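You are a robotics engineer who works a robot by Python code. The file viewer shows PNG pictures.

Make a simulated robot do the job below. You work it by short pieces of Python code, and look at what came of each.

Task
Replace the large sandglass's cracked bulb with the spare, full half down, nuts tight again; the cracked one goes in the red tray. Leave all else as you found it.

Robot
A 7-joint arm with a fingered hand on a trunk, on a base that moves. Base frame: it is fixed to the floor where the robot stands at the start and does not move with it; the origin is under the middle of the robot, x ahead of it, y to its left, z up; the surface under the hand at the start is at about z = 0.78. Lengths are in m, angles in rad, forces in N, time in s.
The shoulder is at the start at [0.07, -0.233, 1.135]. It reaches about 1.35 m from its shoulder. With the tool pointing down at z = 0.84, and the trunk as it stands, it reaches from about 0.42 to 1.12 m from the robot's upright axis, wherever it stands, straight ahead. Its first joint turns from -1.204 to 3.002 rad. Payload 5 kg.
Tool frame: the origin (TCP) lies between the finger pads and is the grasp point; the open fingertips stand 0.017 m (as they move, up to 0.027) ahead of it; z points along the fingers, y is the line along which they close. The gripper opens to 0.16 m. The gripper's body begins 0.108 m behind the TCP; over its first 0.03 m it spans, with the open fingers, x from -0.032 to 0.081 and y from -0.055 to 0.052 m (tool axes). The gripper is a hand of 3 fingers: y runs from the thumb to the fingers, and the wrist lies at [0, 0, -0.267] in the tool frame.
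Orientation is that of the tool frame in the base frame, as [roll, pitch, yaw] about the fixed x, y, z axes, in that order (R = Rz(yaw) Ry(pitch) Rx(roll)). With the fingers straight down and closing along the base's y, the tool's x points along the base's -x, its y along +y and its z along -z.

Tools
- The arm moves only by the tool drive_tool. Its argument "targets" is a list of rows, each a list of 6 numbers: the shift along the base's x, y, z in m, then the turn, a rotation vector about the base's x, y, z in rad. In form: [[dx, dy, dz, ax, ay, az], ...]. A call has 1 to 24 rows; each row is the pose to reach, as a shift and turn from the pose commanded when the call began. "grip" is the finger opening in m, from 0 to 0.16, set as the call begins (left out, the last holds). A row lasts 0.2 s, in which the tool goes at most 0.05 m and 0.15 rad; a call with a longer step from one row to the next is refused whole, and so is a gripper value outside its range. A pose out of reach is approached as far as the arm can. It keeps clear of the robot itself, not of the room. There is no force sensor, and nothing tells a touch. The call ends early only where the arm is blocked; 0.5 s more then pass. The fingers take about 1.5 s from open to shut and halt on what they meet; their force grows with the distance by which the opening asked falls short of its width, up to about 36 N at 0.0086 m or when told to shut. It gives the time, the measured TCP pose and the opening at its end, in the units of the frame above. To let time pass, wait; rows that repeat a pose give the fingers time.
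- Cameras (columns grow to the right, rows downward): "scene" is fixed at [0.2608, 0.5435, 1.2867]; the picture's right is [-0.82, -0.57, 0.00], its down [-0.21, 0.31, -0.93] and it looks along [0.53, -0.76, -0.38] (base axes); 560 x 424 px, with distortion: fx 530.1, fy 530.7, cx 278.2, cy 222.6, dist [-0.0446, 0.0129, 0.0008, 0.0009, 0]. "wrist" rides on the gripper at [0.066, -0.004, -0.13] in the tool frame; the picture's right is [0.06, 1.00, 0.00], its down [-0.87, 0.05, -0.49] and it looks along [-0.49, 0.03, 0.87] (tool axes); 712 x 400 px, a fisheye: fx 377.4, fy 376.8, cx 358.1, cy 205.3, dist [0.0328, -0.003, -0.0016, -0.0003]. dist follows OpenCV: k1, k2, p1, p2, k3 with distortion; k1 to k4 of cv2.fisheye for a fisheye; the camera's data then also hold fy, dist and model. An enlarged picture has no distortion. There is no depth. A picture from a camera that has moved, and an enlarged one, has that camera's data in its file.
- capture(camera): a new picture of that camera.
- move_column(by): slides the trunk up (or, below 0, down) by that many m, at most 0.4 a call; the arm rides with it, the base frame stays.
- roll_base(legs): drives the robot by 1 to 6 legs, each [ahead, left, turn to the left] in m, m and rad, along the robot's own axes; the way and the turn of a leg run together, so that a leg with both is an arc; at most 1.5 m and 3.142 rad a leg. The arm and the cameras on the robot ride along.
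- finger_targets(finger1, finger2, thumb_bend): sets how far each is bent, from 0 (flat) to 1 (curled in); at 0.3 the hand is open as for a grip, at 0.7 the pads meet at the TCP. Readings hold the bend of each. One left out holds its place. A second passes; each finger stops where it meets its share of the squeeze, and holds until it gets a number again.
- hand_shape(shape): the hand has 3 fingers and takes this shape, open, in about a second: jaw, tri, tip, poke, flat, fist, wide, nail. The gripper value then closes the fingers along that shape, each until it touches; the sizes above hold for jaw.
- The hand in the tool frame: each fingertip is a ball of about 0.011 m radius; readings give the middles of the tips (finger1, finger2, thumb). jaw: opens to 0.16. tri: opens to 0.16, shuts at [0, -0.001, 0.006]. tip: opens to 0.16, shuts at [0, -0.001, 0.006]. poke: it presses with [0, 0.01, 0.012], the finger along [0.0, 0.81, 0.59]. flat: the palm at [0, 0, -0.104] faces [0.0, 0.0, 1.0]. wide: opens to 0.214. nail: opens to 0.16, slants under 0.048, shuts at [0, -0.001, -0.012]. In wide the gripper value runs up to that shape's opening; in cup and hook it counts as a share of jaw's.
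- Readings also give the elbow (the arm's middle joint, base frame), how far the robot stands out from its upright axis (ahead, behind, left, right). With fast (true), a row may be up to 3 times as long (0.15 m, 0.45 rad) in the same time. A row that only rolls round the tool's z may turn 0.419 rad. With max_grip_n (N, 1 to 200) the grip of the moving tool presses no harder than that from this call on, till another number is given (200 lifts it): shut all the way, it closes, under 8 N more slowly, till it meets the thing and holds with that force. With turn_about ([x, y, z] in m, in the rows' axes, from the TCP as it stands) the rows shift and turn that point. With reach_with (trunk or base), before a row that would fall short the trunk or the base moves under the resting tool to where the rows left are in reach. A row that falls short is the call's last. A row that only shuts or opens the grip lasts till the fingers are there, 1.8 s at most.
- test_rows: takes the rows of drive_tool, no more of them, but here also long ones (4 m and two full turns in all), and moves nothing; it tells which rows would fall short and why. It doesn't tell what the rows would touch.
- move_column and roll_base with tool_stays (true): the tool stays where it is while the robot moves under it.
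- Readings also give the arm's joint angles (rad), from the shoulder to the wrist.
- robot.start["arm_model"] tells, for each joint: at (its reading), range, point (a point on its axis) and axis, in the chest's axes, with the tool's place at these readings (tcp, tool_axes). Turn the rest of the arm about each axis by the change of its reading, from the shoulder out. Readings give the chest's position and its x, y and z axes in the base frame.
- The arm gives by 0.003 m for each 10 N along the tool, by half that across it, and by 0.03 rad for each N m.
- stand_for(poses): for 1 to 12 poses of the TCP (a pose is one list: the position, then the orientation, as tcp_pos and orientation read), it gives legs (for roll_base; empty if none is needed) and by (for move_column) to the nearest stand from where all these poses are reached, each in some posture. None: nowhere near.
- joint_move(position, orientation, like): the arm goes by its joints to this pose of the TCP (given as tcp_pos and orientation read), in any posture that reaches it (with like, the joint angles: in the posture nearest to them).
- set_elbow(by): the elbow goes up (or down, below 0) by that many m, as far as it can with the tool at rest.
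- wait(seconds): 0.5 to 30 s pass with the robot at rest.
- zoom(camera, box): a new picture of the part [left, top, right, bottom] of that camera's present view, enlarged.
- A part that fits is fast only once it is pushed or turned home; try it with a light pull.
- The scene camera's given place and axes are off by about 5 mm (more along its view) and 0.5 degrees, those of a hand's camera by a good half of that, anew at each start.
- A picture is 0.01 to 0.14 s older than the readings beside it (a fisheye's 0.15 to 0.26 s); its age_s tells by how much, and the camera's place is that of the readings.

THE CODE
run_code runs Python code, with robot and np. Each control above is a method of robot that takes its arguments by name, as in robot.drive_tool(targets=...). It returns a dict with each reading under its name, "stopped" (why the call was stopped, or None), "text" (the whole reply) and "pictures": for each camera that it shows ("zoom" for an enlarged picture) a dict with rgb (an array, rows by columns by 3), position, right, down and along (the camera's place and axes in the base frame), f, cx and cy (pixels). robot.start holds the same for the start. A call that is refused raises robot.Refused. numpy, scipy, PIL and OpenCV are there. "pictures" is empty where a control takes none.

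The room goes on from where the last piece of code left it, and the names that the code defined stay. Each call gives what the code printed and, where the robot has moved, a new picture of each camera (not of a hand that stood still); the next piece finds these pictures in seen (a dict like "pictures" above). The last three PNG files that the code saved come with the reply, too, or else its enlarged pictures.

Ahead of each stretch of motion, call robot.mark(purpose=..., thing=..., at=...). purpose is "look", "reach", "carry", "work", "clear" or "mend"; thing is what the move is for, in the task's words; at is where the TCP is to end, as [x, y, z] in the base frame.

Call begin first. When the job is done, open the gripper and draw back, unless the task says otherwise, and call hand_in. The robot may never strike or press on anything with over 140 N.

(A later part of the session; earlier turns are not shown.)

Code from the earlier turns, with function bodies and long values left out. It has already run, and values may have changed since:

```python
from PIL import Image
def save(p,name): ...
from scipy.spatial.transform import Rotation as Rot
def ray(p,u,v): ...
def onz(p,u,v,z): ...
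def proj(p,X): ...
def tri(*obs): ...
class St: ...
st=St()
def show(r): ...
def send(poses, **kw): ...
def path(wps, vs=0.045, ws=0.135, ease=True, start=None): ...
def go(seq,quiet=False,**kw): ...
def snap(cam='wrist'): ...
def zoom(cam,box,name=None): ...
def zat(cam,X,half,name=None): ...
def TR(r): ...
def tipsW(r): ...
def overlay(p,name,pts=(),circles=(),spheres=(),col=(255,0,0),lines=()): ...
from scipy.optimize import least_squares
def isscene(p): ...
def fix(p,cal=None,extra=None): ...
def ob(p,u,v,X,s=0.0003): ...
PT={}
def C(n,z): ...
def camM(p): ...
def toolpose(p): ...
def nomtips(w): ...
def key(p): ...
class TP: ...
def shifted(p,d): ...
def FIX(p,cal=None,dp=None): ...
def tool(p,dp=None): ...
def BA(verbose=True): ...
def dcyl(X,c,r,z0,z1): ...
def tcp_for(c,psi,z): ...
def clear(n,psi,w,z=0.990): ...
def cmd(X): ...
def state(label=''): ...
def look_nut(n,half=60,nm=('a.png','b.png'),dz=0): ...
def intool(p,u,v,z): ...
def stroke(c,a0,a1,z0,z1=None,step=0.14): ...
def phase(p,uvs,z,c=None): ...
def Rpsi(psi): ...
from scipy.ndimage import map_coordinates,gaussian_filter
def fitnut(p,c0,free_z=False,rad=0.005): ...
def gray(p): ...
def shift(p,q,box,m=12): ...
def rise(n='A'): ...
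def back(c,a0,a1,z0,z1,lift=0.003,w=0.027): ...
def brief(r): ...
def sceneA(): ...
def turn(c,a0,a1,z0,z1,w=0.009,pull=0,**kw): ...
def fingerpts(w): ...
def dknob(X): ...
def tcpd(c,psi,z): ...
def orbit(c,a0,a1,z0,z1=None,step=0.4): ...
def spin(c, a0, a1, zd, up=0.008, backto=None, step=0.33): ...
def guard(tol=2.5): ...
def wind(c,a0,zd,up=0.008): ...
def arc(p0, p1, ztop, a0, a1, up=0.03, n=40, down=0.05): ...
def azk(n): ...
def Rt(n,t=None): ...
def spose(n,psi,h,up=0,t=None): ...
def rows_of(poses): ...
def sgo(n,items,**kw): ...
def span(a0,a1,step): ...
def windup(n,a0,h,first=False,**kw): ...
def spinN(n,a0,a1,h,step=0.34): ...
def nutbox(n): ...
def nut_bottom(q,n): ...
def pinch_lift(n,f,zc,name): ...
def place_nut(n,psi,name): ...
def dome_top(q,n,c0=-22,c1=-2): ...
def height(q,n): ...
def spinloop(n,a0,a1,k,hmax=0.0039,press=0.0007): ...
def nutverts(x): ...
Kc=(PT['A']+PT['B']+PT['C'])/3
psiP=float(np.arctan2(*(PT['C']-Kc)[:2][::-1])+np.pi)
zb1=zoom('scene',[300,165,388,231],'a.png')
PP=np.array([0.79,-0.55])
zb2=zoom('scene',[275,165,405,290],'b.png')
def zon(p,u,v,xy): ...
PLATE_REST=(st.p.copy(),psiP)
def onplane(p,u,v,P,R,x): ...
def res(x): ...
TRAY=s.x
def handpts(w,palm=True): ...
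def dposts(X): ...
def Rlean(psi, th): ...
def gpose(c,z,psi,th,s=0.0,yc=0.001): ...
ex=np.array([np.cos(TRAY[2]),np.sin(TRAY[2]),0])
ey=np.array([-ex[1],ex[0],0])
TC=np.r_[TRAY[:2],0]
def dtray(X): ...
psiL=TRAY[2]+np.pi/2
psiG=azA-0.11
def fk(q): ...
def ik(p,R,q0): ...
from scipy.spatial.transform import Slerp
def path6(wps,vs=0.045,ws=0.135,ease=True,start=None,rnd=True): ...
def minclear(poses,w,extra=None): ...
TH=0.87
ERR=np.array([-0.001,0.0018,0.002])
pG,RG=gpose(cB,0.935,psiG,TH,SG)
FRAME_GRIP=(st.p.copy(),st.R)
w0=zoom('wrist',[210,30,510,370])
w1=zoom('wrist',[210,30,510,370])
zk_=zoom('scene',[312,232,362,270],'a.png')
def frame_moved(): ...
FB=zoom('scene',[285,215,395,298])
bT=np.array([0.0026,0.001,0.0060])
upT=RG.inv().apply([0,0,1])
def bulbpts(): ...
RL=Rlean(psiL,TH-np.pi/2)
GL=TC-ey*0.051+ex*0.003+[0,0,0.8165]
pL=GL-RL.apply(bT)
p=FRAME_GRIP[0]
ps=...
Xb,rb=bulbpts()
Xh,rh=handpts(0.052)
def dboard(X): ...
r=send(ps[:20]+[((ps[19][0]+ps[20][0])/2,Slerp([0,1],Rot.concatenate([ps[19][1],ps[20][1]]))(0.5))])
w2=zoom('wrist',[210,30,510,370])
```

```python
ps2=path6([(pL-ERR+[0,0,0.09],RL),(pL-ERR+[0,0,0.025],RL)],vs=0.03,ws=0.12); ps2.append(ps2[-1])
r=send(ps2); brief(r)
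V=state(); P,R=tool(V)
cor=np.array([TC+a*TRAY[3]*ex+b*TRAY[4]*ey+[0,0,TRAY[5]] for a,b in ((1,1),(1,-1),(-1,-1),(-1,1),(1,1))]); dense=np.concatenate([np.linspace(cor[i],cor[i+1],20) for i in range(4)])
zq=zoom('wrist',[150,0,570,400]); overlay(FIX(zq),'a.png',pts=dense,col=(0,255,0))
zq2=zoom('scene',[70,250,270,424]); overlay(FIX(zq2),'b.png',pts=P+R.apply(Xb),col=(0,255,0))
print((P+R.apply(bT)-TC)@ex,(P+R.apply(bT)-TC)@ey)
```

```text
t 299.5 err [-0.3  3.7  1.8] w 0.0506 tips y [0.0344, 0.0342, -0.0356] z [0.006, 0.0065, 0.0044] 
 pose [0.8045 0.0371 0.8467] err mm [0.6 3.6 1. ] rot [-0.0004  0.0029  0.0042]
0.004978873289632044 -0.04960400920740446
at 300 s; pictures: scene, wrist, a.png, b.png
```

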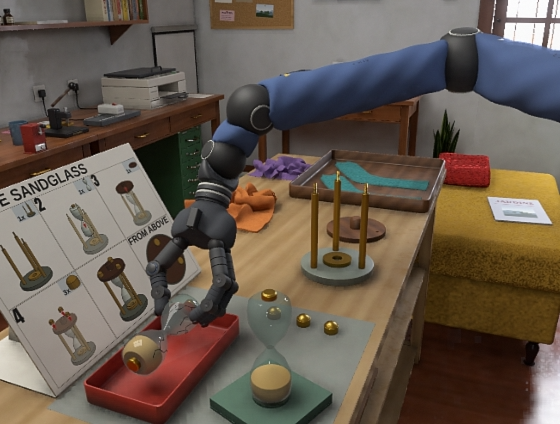

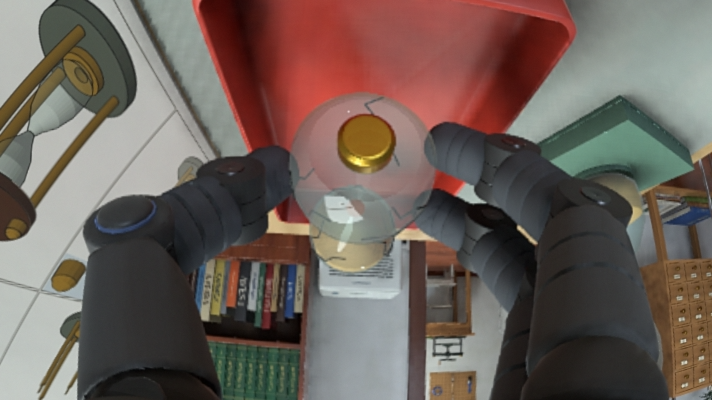

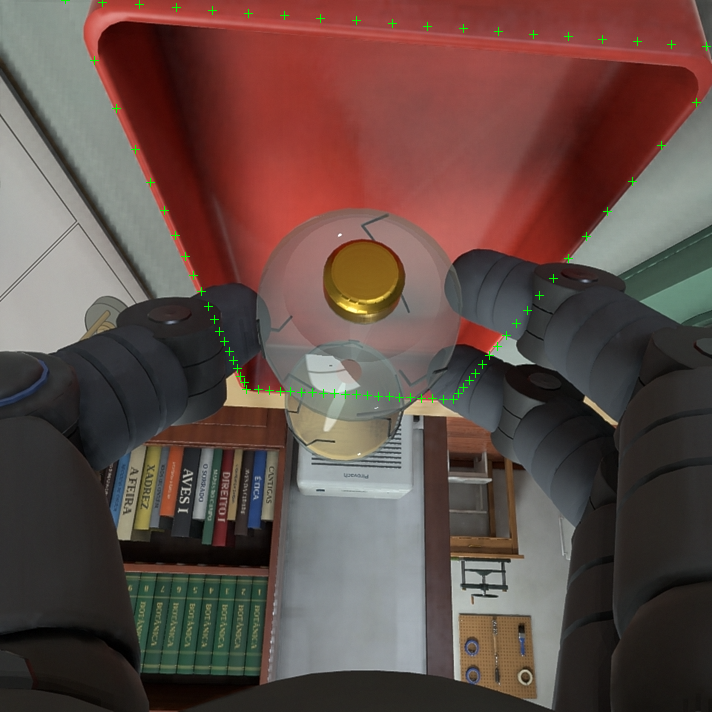

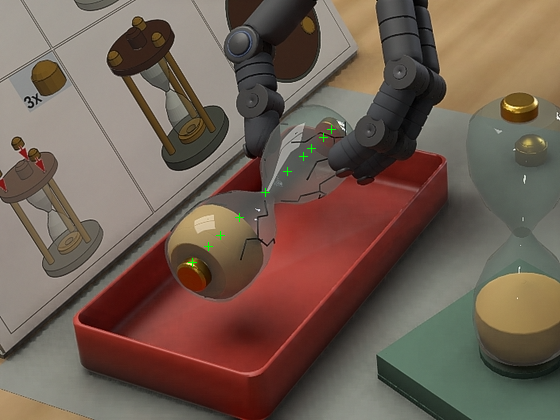

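```python
p=st.p.copy()-ex*0.001-ey*0.001
r=send([(p+[0,0,-d],RL) for d in (0.012,0.019,0.023,0.0245)]); brief(r)
robot.mark(purpose='clear',thing='cracked bulb',at=list(map(float,st.p+[0,0,0.08])))
p=st.p.copy(); r=send([(p,RL),(p+[0,0,0.001],RL),(p+[0,0,0.006],RL),(p+[0,0,0.02],RL),(p+[0,0,0.05],RL)],grip=0.062); brief(r)
zoom('scene',[70,250,270,424],'a.png')
for ps_ in (psiG,psiG+0.4,psiG+0.8):
    pS,RS=gpose(PT['S'],0.935-0.0078,ps_,TH,-0.002)
    way=[(np.array([0.76,0.03,1.02]),Rlean(2.2,-0.1)),(pS+[0,0,0.09],RS),(pS,RS),(pS+[0,0,0.21],RS),(FRAME_GRIP[0]+[0,0,0.2],RG)]
    print(ps_,robot.test_rows(targets=rows_of(way))['text'])
    q=np.array(st.last['joint angles'])
    for p_,R_ in way[:4]:
        q,e=ik(p_,R_,q); print(np.round(q,2),round(e,1))
```

```text
t 300.6 err [-1.1  1.1  0.6] w 0.0503 tips y [0.0364, 0.0342, -0.0356] z [0.0059, 0.0065, 0.0044] 
  t 302.7 err [-2.1  1.1 -0.3] w 0.0615 tips y [0.0412, 0.0414, -0.0412] z [0.006, 0.0058, 0.0038] 
3.0731464689937606 every row is in reach
fingertips at the last pose, as now bent (base frame): [[0.734, -0.381, 1.145], [0.714, -0.38, 1.122], [0.728, -0.298, 1.135]]
[ 2.18  0.28 -1.99  1.63 -1.22  0.65 -0.85] 0.0
[ 2.42 -0.03 -1.91  2.39 -1.38 -0.21 -0.7 ] 0.0
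[ 2.3  -0.15 -2.02  2.39 -1.39 -0.36 -0.56] 0.0
[ 2.55  0.11 -1.78  2.32 -1.39 -0.02 -0.91] 0.0
3.4731464689937606 every row is in reach
fingertips at the last pose, as now bent (base frame): [[0.734, -0.381, 1.145], [0.714, -0.38, 1.122], [0.728, -0.298, 1.135]]
[ 2.18  0.28 -1.99  1.63 -1.22  0.65 -0.85] 0.0
[ 2.31  0.24 -1.87  2.49 -1.24 -0.46 -1.19] 0.0
[ 2.18  0.13 -1.99  2.5  -1.27 -0.67 -1.09] 0.0
[ 2.44  0.36 -1.72  2.42 -1.23 -0.2  -1.34] 0.0
3.8731464689937605 every row is in reach
fingertips at the last pose, as now bent (base frame): [[0.734, -0.381, 1.145], [0.714, -0.38, 1.122], [0.728, -0.298, 1.135]]
[ 2.18  0.28 -1.99  1.63 -1.22  0.65 -0.85] 0.0
[ 2.13  0.58 -1.8   2.49 -0.92 -0.46 -1.97] 0.0
[ 1.97  0.55 -1.88  2.5  -0.87 -0.66 -2.07] 0.0
[ 2.29  0.62 -1.68  2.42 -0.97 -0.18 -1.94] 0.0
at 303 s; pictures: scene, wrist, a.png
```

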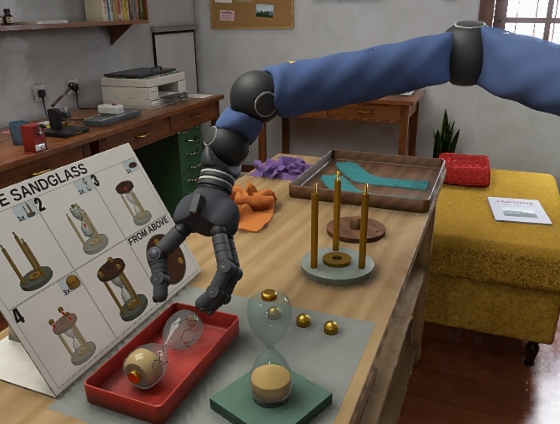

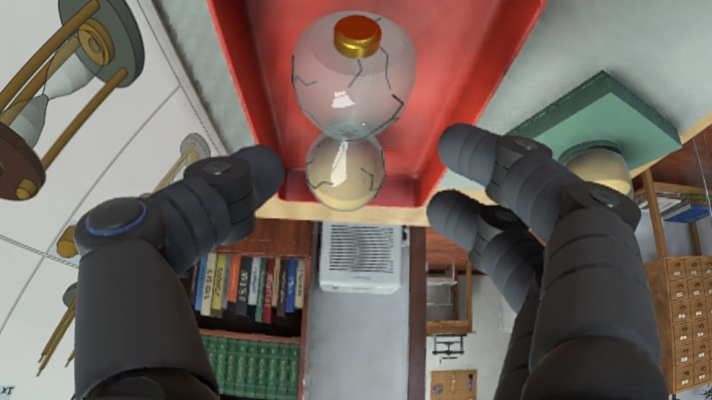

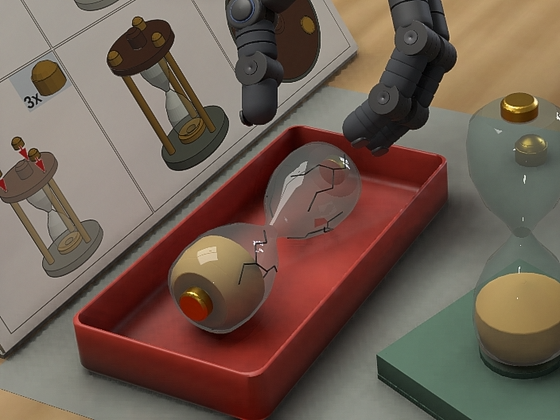

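```python
SG2=-0.003
pS,RS=gpose(PT['S'],0.935-0.0078,psiG,TH,SG2)
robot.mark(purpose='reach',thing='spare bulb',at=list(map(float,pS)))
ps=path6([(np.array([0.785,0.035,0.98]),Rlean(2.15,-0.25)),(np.array([0.70,0.055,1.03]),Rlean(2.7,0.4)),(pS-ERR+[0.01,0,0.085],RS),(pS-ERR+[0,0,0.06],RS)]); ps.append(ps[-1])
Xh,rh=handpts(0.074)
print(len(ps),[round((dcyl(p_+R_.apply(Xh),PT['S'],0.029,0.78,0.959)-rh).min(),3) for p_,R_ in ps],min((dboard(p_+R_.apply(Xh))-rh).min() for p_,R_ in ps))
r=send(ps[:3]); r=send(ps[3:],grip=0.074); show(r)
V=state(); zS=zat('wrist',C(PT['S'],0.93),120,'a.png'); zoom('scene',[200,230,400,424],'b.png');
```

```text
18 [np.float64(0.103), np.float64(0.1), np.float64(0.097), np.float64(0.097), np.float64(0.096), np.float64(0.091), np.float64(0.085), np.float64(0.079), np.float64(0.074), np.float64(0.072), np.float64(0.07), np.float64(0.063), np.float64(0.052), np.float64(0.043), np.float64(0.037), np.float64(0.026), np.float64(0.014), np.float64(0.014)] 0.06237556080439628
t 308.5 tcp [0.5967, 0.0742, 0.9894] err mm [-1.4  1.7  0.7] rot err [-0.     0.002  0.004] psi 2.131 w 0.0735 stop None
   j [2.532, -0.129, -2.037, 2.41, -1.204, -0.246, -0.632] tips [[0.0153, 0.0462, 0.0067], [-0.0149, 0.0468, 0.0061], [-0.0001, -0.0489, 0.0039]]
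 pose [0.5959 0.0741 0.9901] err mm [-2.2  1.6  1.4] rot [0.0005 0.0002 0.0039]
at 309 s; pictures: scene, wrist, a.png, b.png
```

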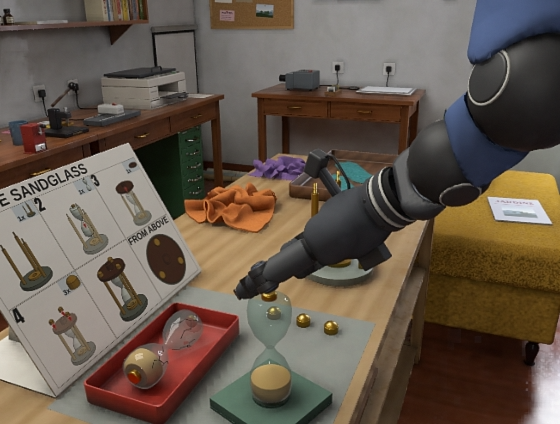

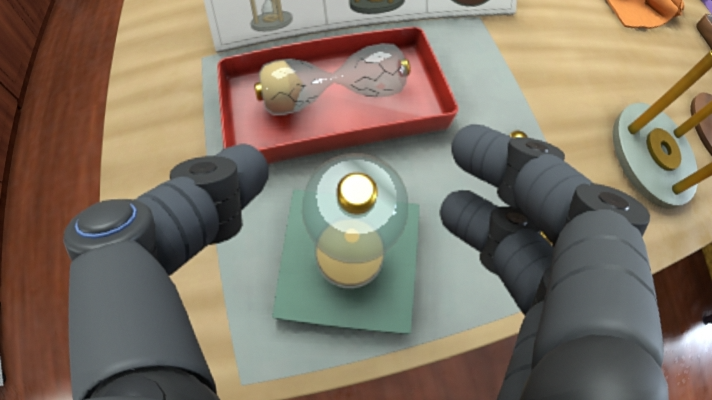

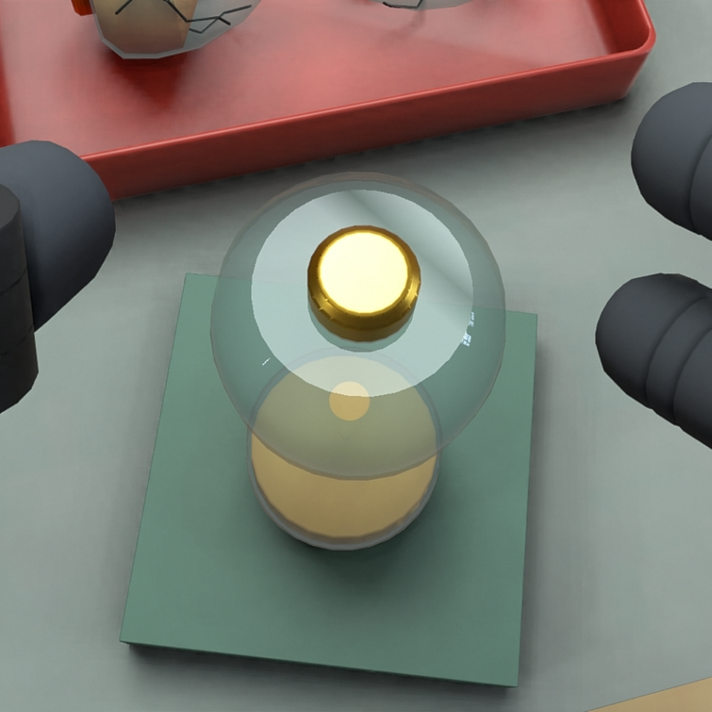

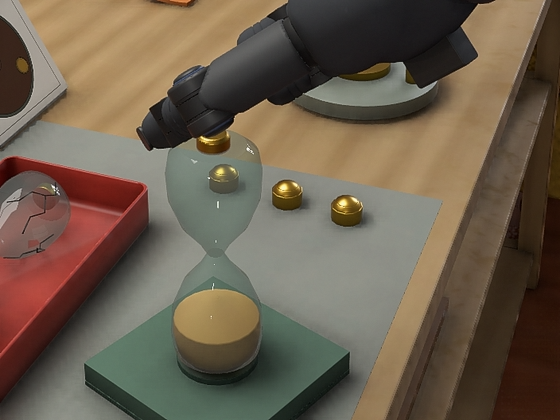

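```python
Xs=onz(FIX(zS),363.5,273,0.9583); print(Xs,PT['S']); P,R=tool(zS); eNow=P-st.p
pS,RS=gpose(Xs,0.935-0.0078,psiG,TH,SG2); pc=pS-np.r_[eNow[:2],0.001]+[-0.0005,0,0]; print(pc-st.p)
r=send([(np.r_[pc[:2],z],RS) for z in (0.97,0.945,pc[2],pc[2])]); brief(r)
V=state(); w3=zoom('wrist',[210,30,510,370]); Image.fromarray(np.hstack([w0['rgb'],w3['rgb']])).save('a.png')
zoom('scene',[200,270,380,424],'b.png');
```

```text
[0.6059 0.0733 0.9583] [0.6042 0.0729 0.9589]
[ 0.0024  0.0007 -0.059 ]
  t 309.8 err [1.  1.  1.2] w 0.0735 tips y [0.0462, 0.0468, -0.0489] z [0.0067, 0.0061, 0.0039] 
 pose [0.6017 0.0757 0.9332] err mm [1.3 2.4 3.5] rot [0.0009 0.     0.0045]
at 310 s; pictures: scene, wrist, a.png, b.png
```

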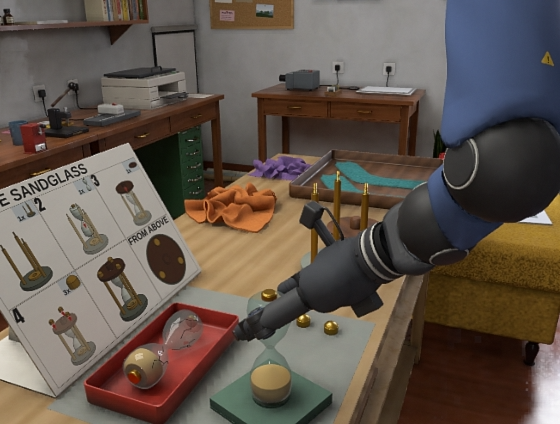

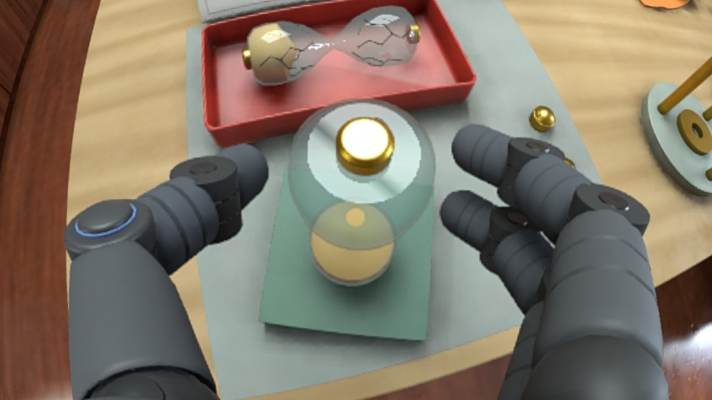

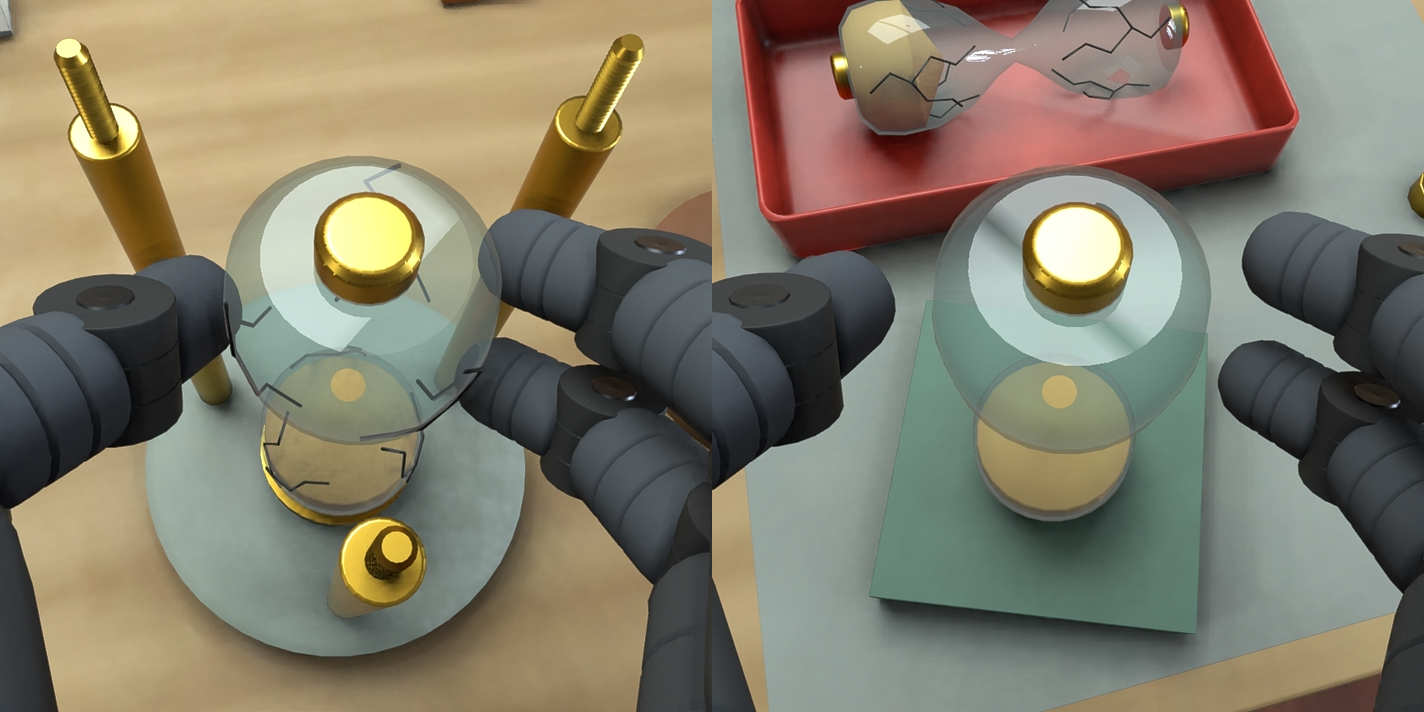

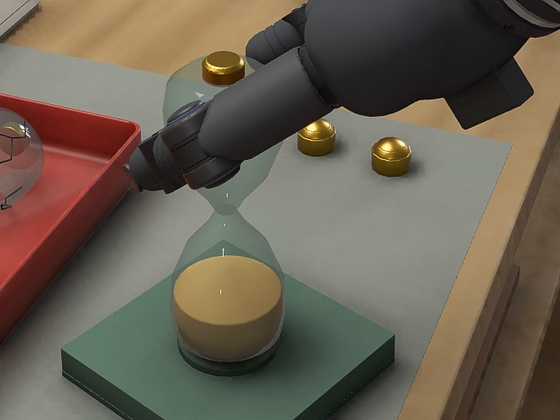

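```python
hb=zoom('scene',[200,350,345,424])
p=st.p+[-0.002,0,0]
r=send([(p,RS)]); r=send([(p,RS)],grip=0.04,max_grip_n=16); brief(r)
w4=zoom('wrist',[210,30,510,370])
robot.mark(purpose='carry',thing='spare bulb',at=list(map(float,FRAME_GRIP[0])))
r=send([(p+[0,0,d],RS) for d in (0.004,0.010,0.02,0.035)]); brief(r)
w5=zoom('wrist',[210,30,510,370]); Image.fromarray(np.hstack([w4['rgb'],w5['rgb']])).save('a.png')
zoom('scene',[200,270,380,424],'b.png'); hb2=zoom('scene',[200,350,345,424]); print(shift(hb,hb2,(20,230,120,330)))
```

```text
t 311.4 err [-0.4  0.9  1.5] w 0.0512 tips y [0.0361, 0.0338, -0.0361] z [0.0059, 0.0062, 0.0046] 
  t 312.7 err [-0.3  0.8  1.4] w 0.0504 tips y [0.0361, 0.0338, -0.0361] z [0.0059, 0.0062, 0.0046] 
[ 0.04 -0.04  1.  ]
at 313 s; pictures: scene, wrist, a.png, b.png
```

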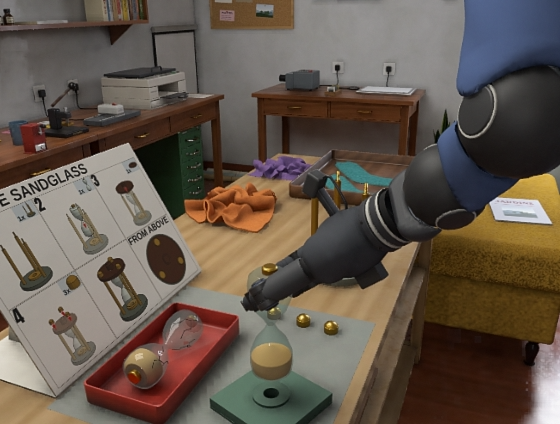

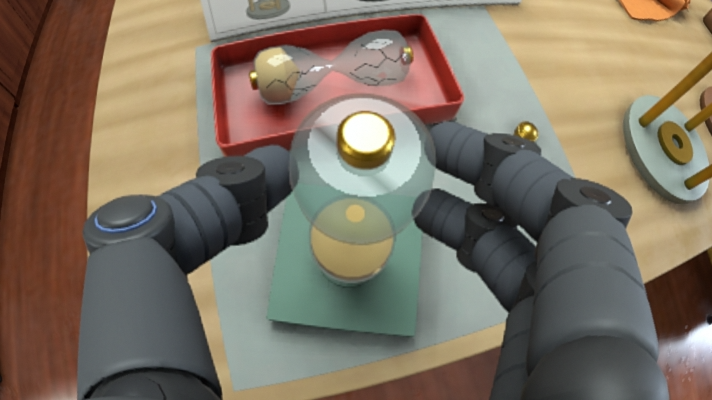

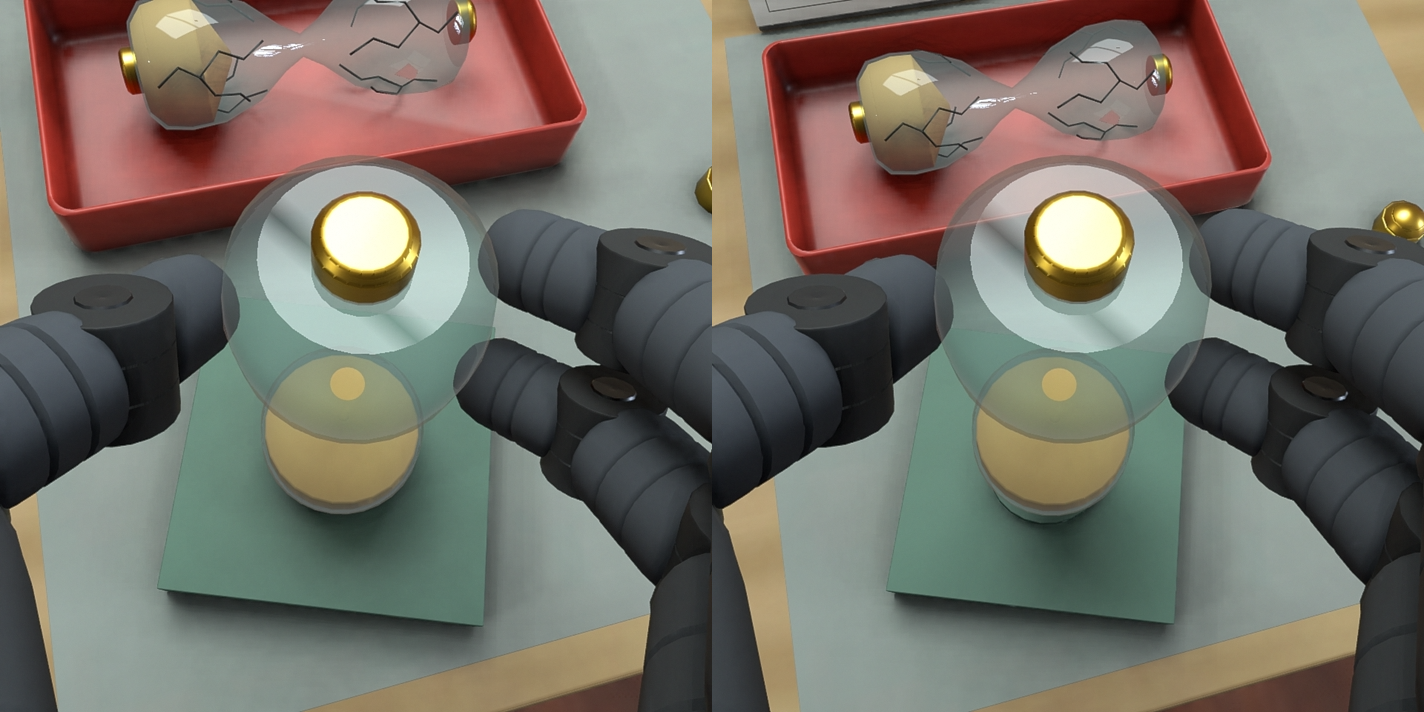

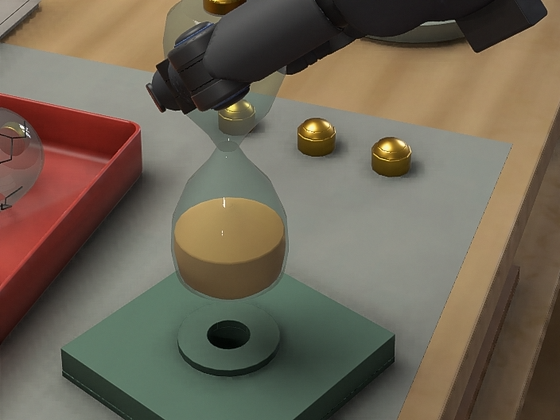

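```python
pF=FRAME_GRIP[0]
ps=path6([(np.array([0.62,0.0,1.07]),RG),(np.array([0.69,-0.2,1.15]),RG),(pF+[0,0,0.215],RG),(pF+[0,0,0.17],RG)],vs=0.04)
ps+=path6([(pF+[0,0,0.016],RG)],vs=0.035,start=ps[-1]); ps.append(ps[-1])
print(len(ps),[round((dposts(p_+R_.apply(Xb))-rb).min(),3) for p_,R_ in ps],minclear(ps,0.052))
r=send(ps); show(r); guard()
V=state(); w6=zoom('wrist',[210,30,510,370]); Image.fromarray(np.hstack([w0['rgb'],w6['rgb']])).save('a.png')
zk2=zoom('scene',[312,232,362,270]); Image.fromarray(np.hstack([zk_['rgb'],zk2['rgb']])).save('b.png')
```

```text
22 [np.float64(0.344), np.float64(0.321), np.float64(0.298), np.float64(0.271), np.float64(0.238), np.float64(0.203), np.float64(0.171), np.float64(0.138), np.float64(0.107), np.float64(0.078), np.float64(0.053), np.float64(0.039), np.float64(0.041), np.float64(0.032), np.float64(0.025), np.float64(0.021), np.float64(0.017), np.float64(0.017), np.float64(0.017), np.float64(0.017), np.float64(0.017), np.float64(0.017)] 5.2
t 317.5 tcp [0.7218, -0.3398, 0.9536] err mm [-1.3  1.   1.6] rot err [-0.     0.002  0.004] psi 2.131 w 0.0505 stop None
   j [2.246, 1.077, -2.178, 2.414, -1.121, -0.642, -1.869] tips [[0.015, 0.0361, 0.0059], [-0.0152, 0.0338, 0.0062], [0.0, -0.0361, 0.0046]]
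frame [0.   0.01 1.  ] 
 pose [ 0.7237 -0.3384  0.9538] err mm [0.6 2.4 1.8] rot [0.0001 0.0016 0.0044]
at 317 s; pictures: scene, wrist, a.png, b.png
```

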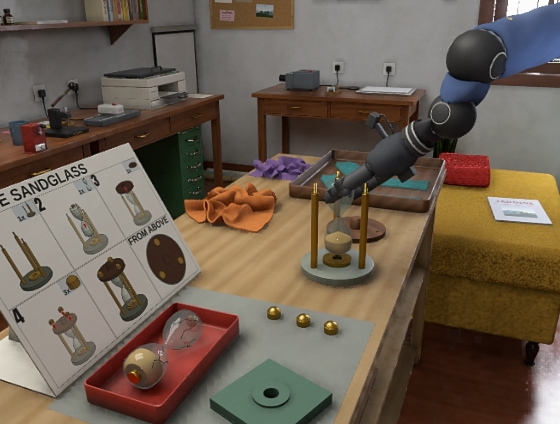

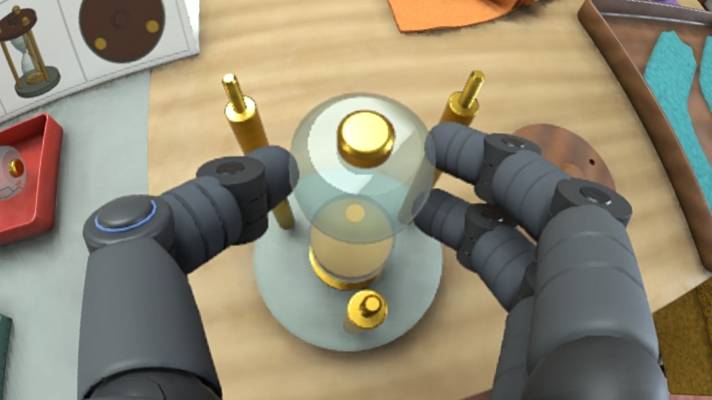

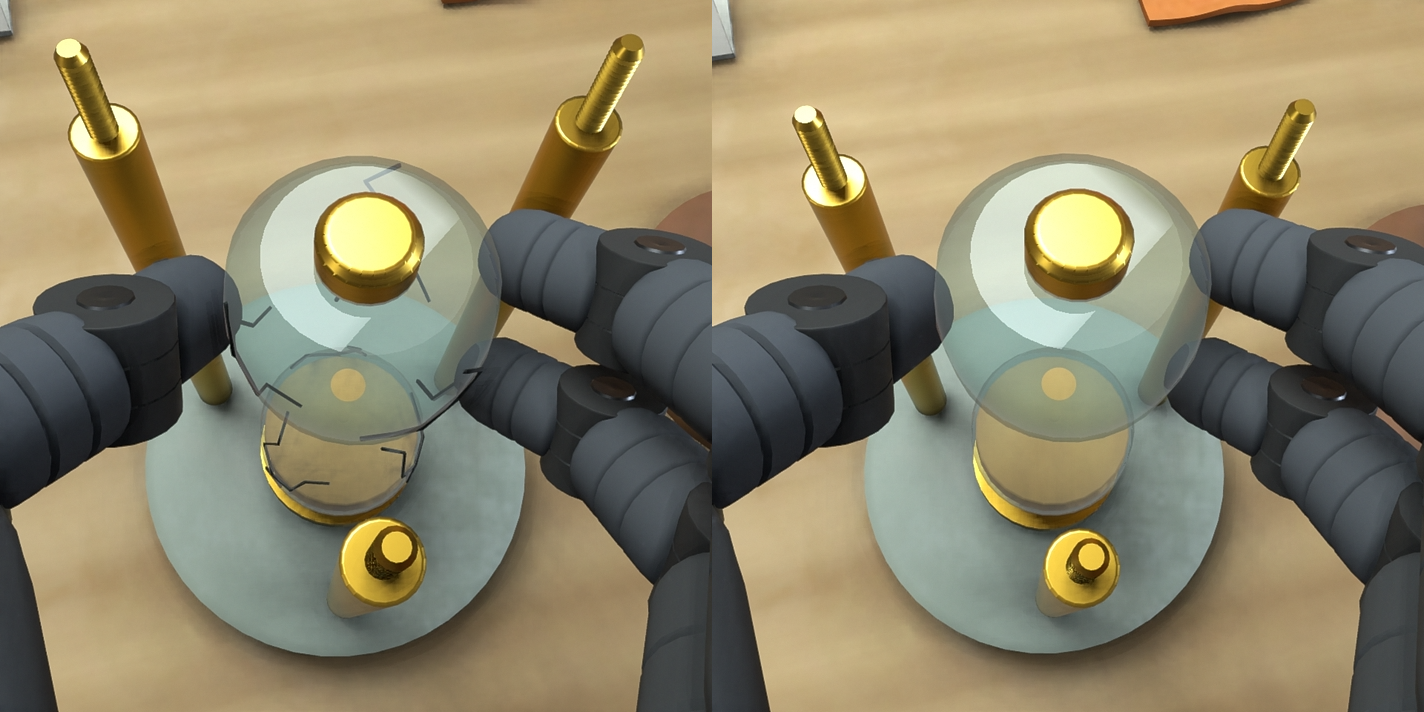

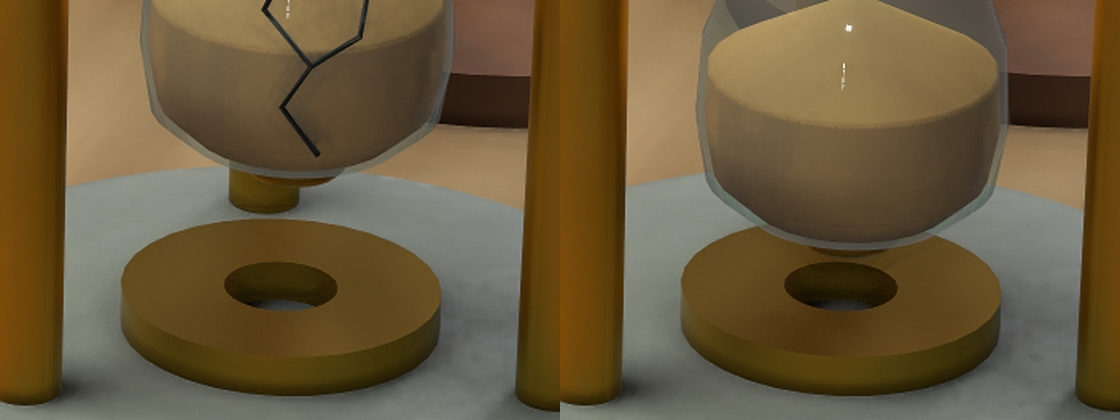

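```python
def edge_circle(p,c0,r0,z,angs,ch=lambda im:im[...,0]-im[...,2],w=0.004):
    q=FIX(p); G=gaussian_filter(ch(p['rgb'].astype(float)),1); pts=[]
    for a in angs:
        rr=np.arange(r0-w,r0+w,0.0001); X=np.c_[c0[0]+rr*np.cos(a),c0[1]+rr*np.sin(a),0*rr+z]
        v=map_coordinates(G,proj(q,X).T[::-1],order=1,mode='nearest'); g=np.abs(np.gradient(gaussian_filter(v,2))); pts.append(X[g.argmax()])
    pts=np.array(pts); s=least_squares(lambda x:(np.linalg.norm(pts[:,:2]-x[:2],axis=1)-x[2])*1000,[c0[0],c0[1],r0],loss='soft_l1',f_scale=0.3,x_scale=0.001); return s.x,np.abs(s.fun).mean()
angs=np.radians(np.arange(85,275,5))
for p in (w0,w6):
    b,e=edge_circle(p,Kc,0.073,0.79,angs,w=0.006)
    X=onz(FIX(p),341,434,0.79+ (0.035 if p is w0 else 0.035+tool(w6)[0][2]-tool(w0)[0][2]))
    print('base',b,e,'sand',X,'diff mm',(X[:2]-b[:2])*1000,tool(p)[0])
print(onz(FIX(zk2),281,286,0.807),zon(zk2,291,232,Kc),zon(zk2,281,286,Kc),zon(zk2,(137+449)/2,90,Kc))
```

```text
base [ 0.7312 -0.3387  0.078 ] 0.061292853256851215 sand [ 0.7296 -0.3393  0.825 ] diff mm [-1.6306 -0.5892] [ 0.7237 -0.3387  0.9366]
base [ 0.7314 -0.3377  0.0779] 0.0941597714171375 sand [ 0.7295 -0.3392  0.8422] diff mm [-1.8814 -1.4977] [ 0.7237 -0.3384  0.9538]
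[ 0.7281 -0.3431  0.807 ] (np.float64(0.82), np.float64(0.0036)) (np.float64(0.8087), np.float64(0.0021)) (np.float64(0.849), np.float64(0.0028))
at 317 s; pictures: none, as the robot has not moved
```

```python
pF2=pF+[0.0006,0.0008,0]
r=send([(pF2+[0,0,d],RG) for d in (0.011,0.007,0.0035,0.0005,-0.001,-0.001)]); show(r); guard()
V=state(); w7=zoom('wrist',[210,30,510,370]); Image.fromarray(np.hstack([w0['rgb'],w7['rgb']])).save('a.png')
zb3=zoom('scene',[275,165,405,290]); Image.fromarray(np.hstack([zb2['rgb'],zb3['rgb']])).save('b.png')
```

```text
t 318.9 tcp [0.7223, -0.3387, 0.9373] err mm [-1.4  1.3  2.3] rot err [-0.     0.002  0.004] psi 2.131 w 0.0505 stop None
   j [2.159, 1.094, -2.112, 2.41, -1.136, -0.677, -1.885] tips [[0.015, 0.0361, 0.0059], [-0.0152, 0.0338, 0.0062], [0.0, -0.0361, 0.0046]]
frame [0.01 0.01 1.  ] 
 pose [ 0.7235 -0.3382  0.9376] err mm [-0.2  1.8  2.6] rot [ 0.0019 -0.0003  0.002 ]
at 319 s; pictures: scene, wrist, a.png, b.png
```

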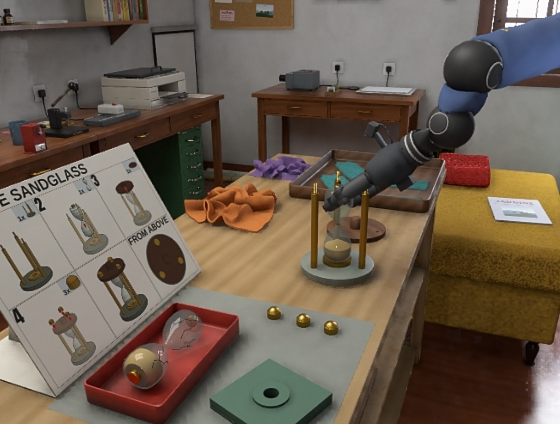

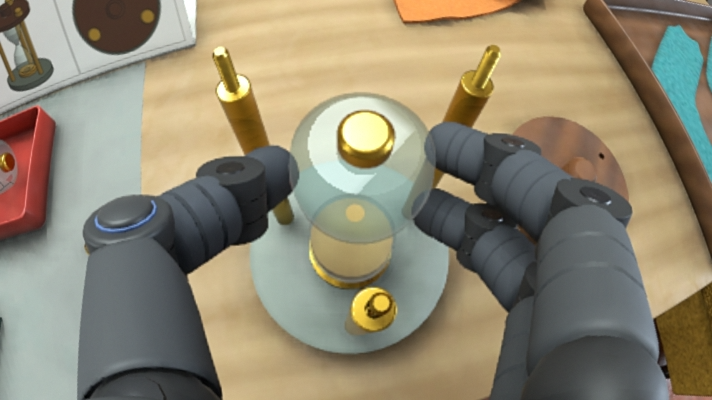

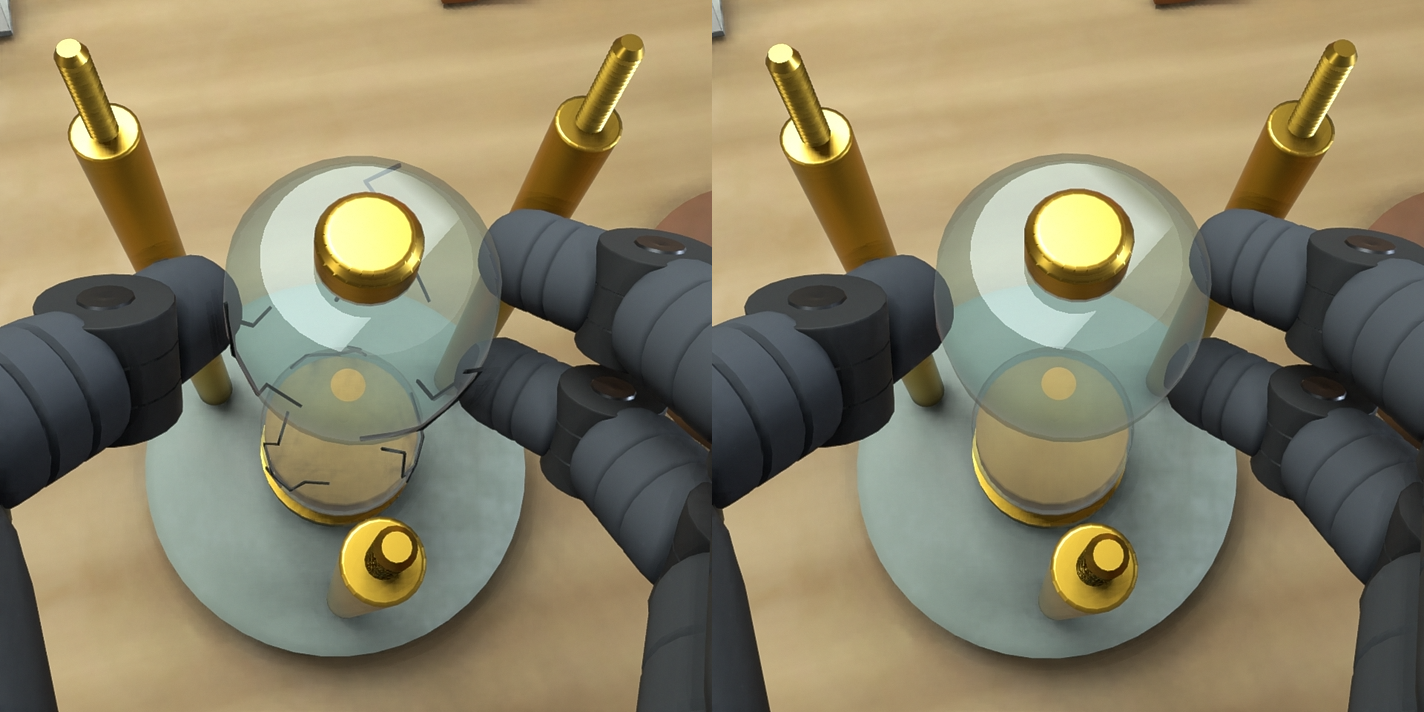

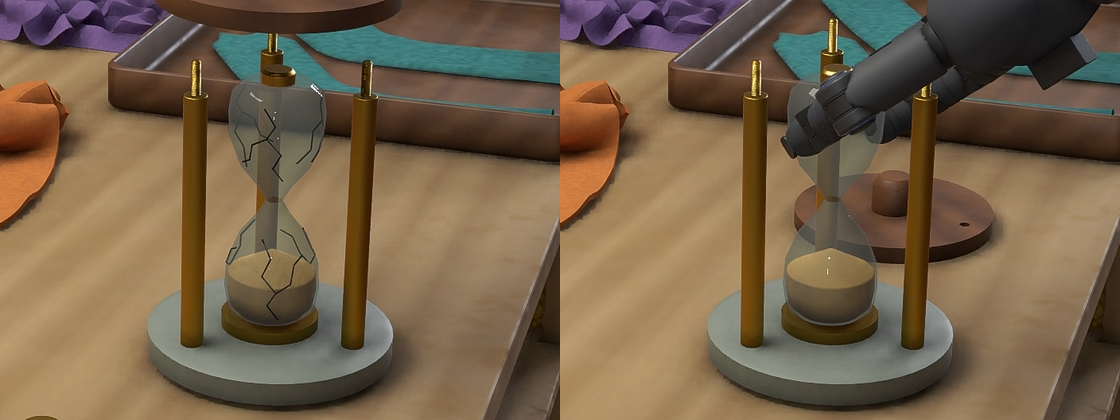

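```python
p=st.p+[-0.0005,0,-0.0015]
r=send([(p,RG)]); brief(r)
robot.mark(purpose='clear',thing='spare bulb',at=list(map(float,p+[0,0,0.09])))
r=send([(p,RG),(p+[-0.001,0,0.001],RG)],grip=0.068,max_grip_n=200); brief(r); guard()
ps=[(p+[-0.002,0,d],RG) for d in (0.012,0.035,0.065)]; ps.append(ps[-1])
print(minclear(ps,0.068)); r=send(ps); brief(r); guard()
V=state(); zb4=zoom('scene',[275,165,405,290]); Image.fromarray(np.hstack([zb2['rgb'],zb4['rgb']])).save('b.png')
zb5=zoom('scene',[300,165,388,231]); print('stub',shift(zb1,zb5,(215,120,290,170)),'neck',shift(zb1,zb5,(215,355,275,400)))
zw5=zat('wrist',C(Kc,0.95),130,'a.png')
```

```text
t 319.3 err [-0.5  1.2  3.5] w 0.0505 tips y [0.0361, 0.0338, -0.0361] z [0.0059, 0.0062, 0.0046] 
  t 320.8 err [-0.8  0.4 -0.2] w 0.0675 tips y [0.0444, 0.0435, -0.0446] z [0.0066, 0.0055, 0.0041] 
frame [0.01 0.02 1.  ] 
7.8
  t 322.2 err [-0.7  0.6  2.4] w 0.0675 tips y [0.0444, 0.0435, -0.0446] z [0.0066, 0.0055, 0.0041] 
frame [-0.    0.01  1.  ] 
 pose [ 0.721  -0.3395  1.001 ] err mm [-0.1  0.5  2.5] rot [0.0007 0.0014 0.004 ]
stub [-1.93 -3.12  0.31] neck [ 0.19 -4.65  0.7 ]
at 322 s; pictures: scene, wrist, b.png, a.png
```

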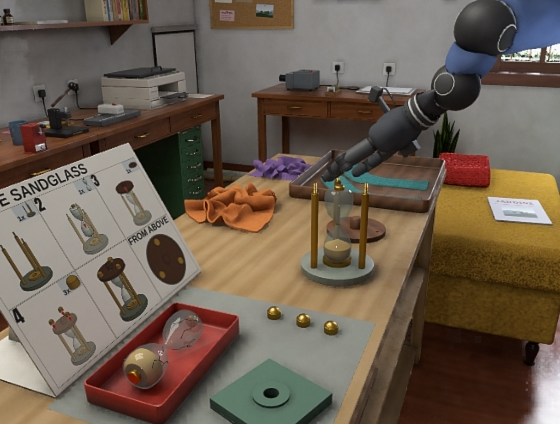

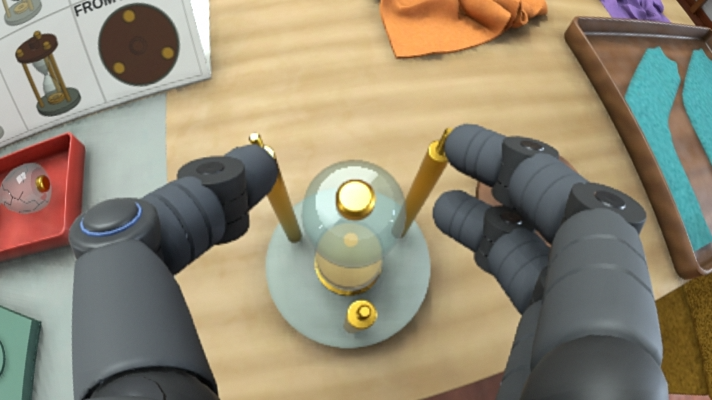

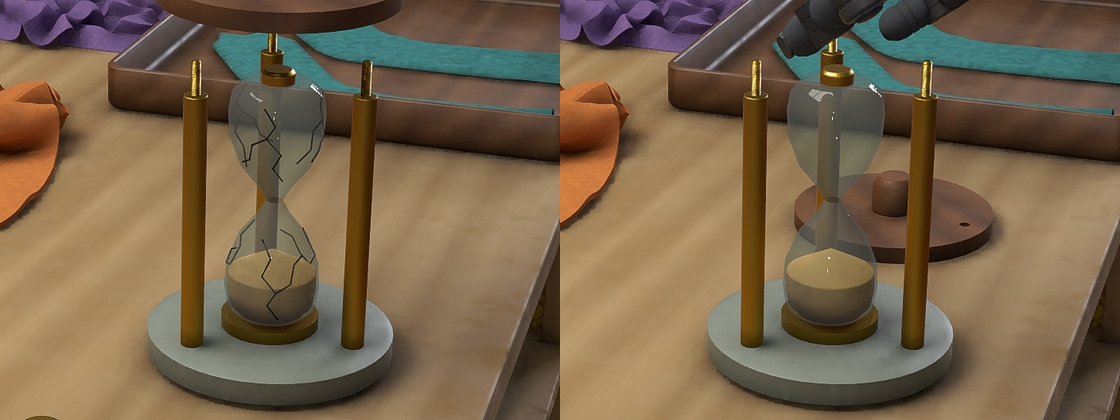

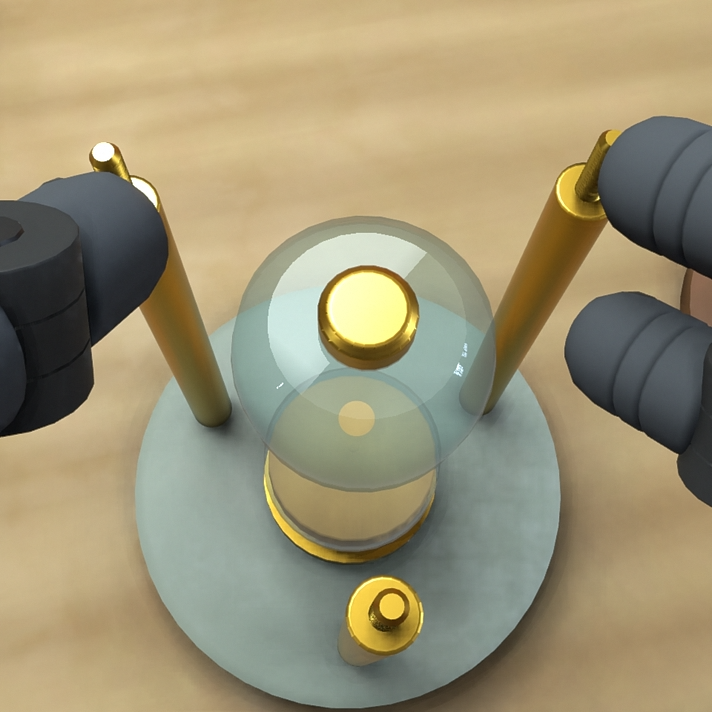

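```python
qf=FIX(zw5); Xs=onz(qf,368,306,0.966); XA=onz(qf,392,605,0.981); XB=onz(qf,103,152,0.981); XC=onz(qf,584,190,0.96)
print('stub-centroid mm',(Xs-(XA+XB+XC)/3)[:2]*1000, zon(zb5,250,131,Kc),zon(zb1,252,132,Kc))
pR=PLATE_REST[0].copy(); pR[2]=0.8092; RP=Rpsi(psiP)
robot.mark(purpose='reach',thing='top plate',at=list(map(float,pR)))
ps=path6([(st.p+[0,-0.01,0.045],RG),(np.array([0.77,-0.50,1.05]),Rlean(2.7,0.5)),(np.r_[pR[:2]+[0,0.003],0.95],Rlean(2.3,0.1)),(pR+[0,0,0.06],RP)])
print(minclear(ps,0.068)); ps+=[(pR+[0,0,d],RP) for d in (0.025,0.008,0,0)]
r=send(ps[:5]); r=send(ps[5:],grip=0.046); st.psi=psiP; show(r); guard()
V=state(); zp5=zat('wrist',np.r_[PP,0.795],150,'a.png')
```

```text
stub-centroid mm [ 1.0936 -0.154 ] (np.float64(0.9663), np.float64(0.0007)) (np.float64(0.966), np.float64(0.0014))
32.1
t 326.4 tcp [0.7922, -0.5471, 0.8112] err mm [0.4 1.8 2. ] rot err [ 0.005 -0.004  0.002] psi 2.131 w 0.0454 stop None
   j [2.049, 0.935, -2.258, 1.541, -1.309, 0.279, -1.59] tips [[0.015, 0.0331, 0.0059], [-0.0146, 0.0325, 0.0074], [-0.0003, -0.0342, 0.0051]]
frame [-0.02  0.    1.  ] 
 pose [ 0.7931 -0.5479  0.8106] err mm [1.3 1.  1.4] rot [ 0.0035 -0.0043  0.0009]
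at 326 s; pictures: scene, wrist, a.png
```

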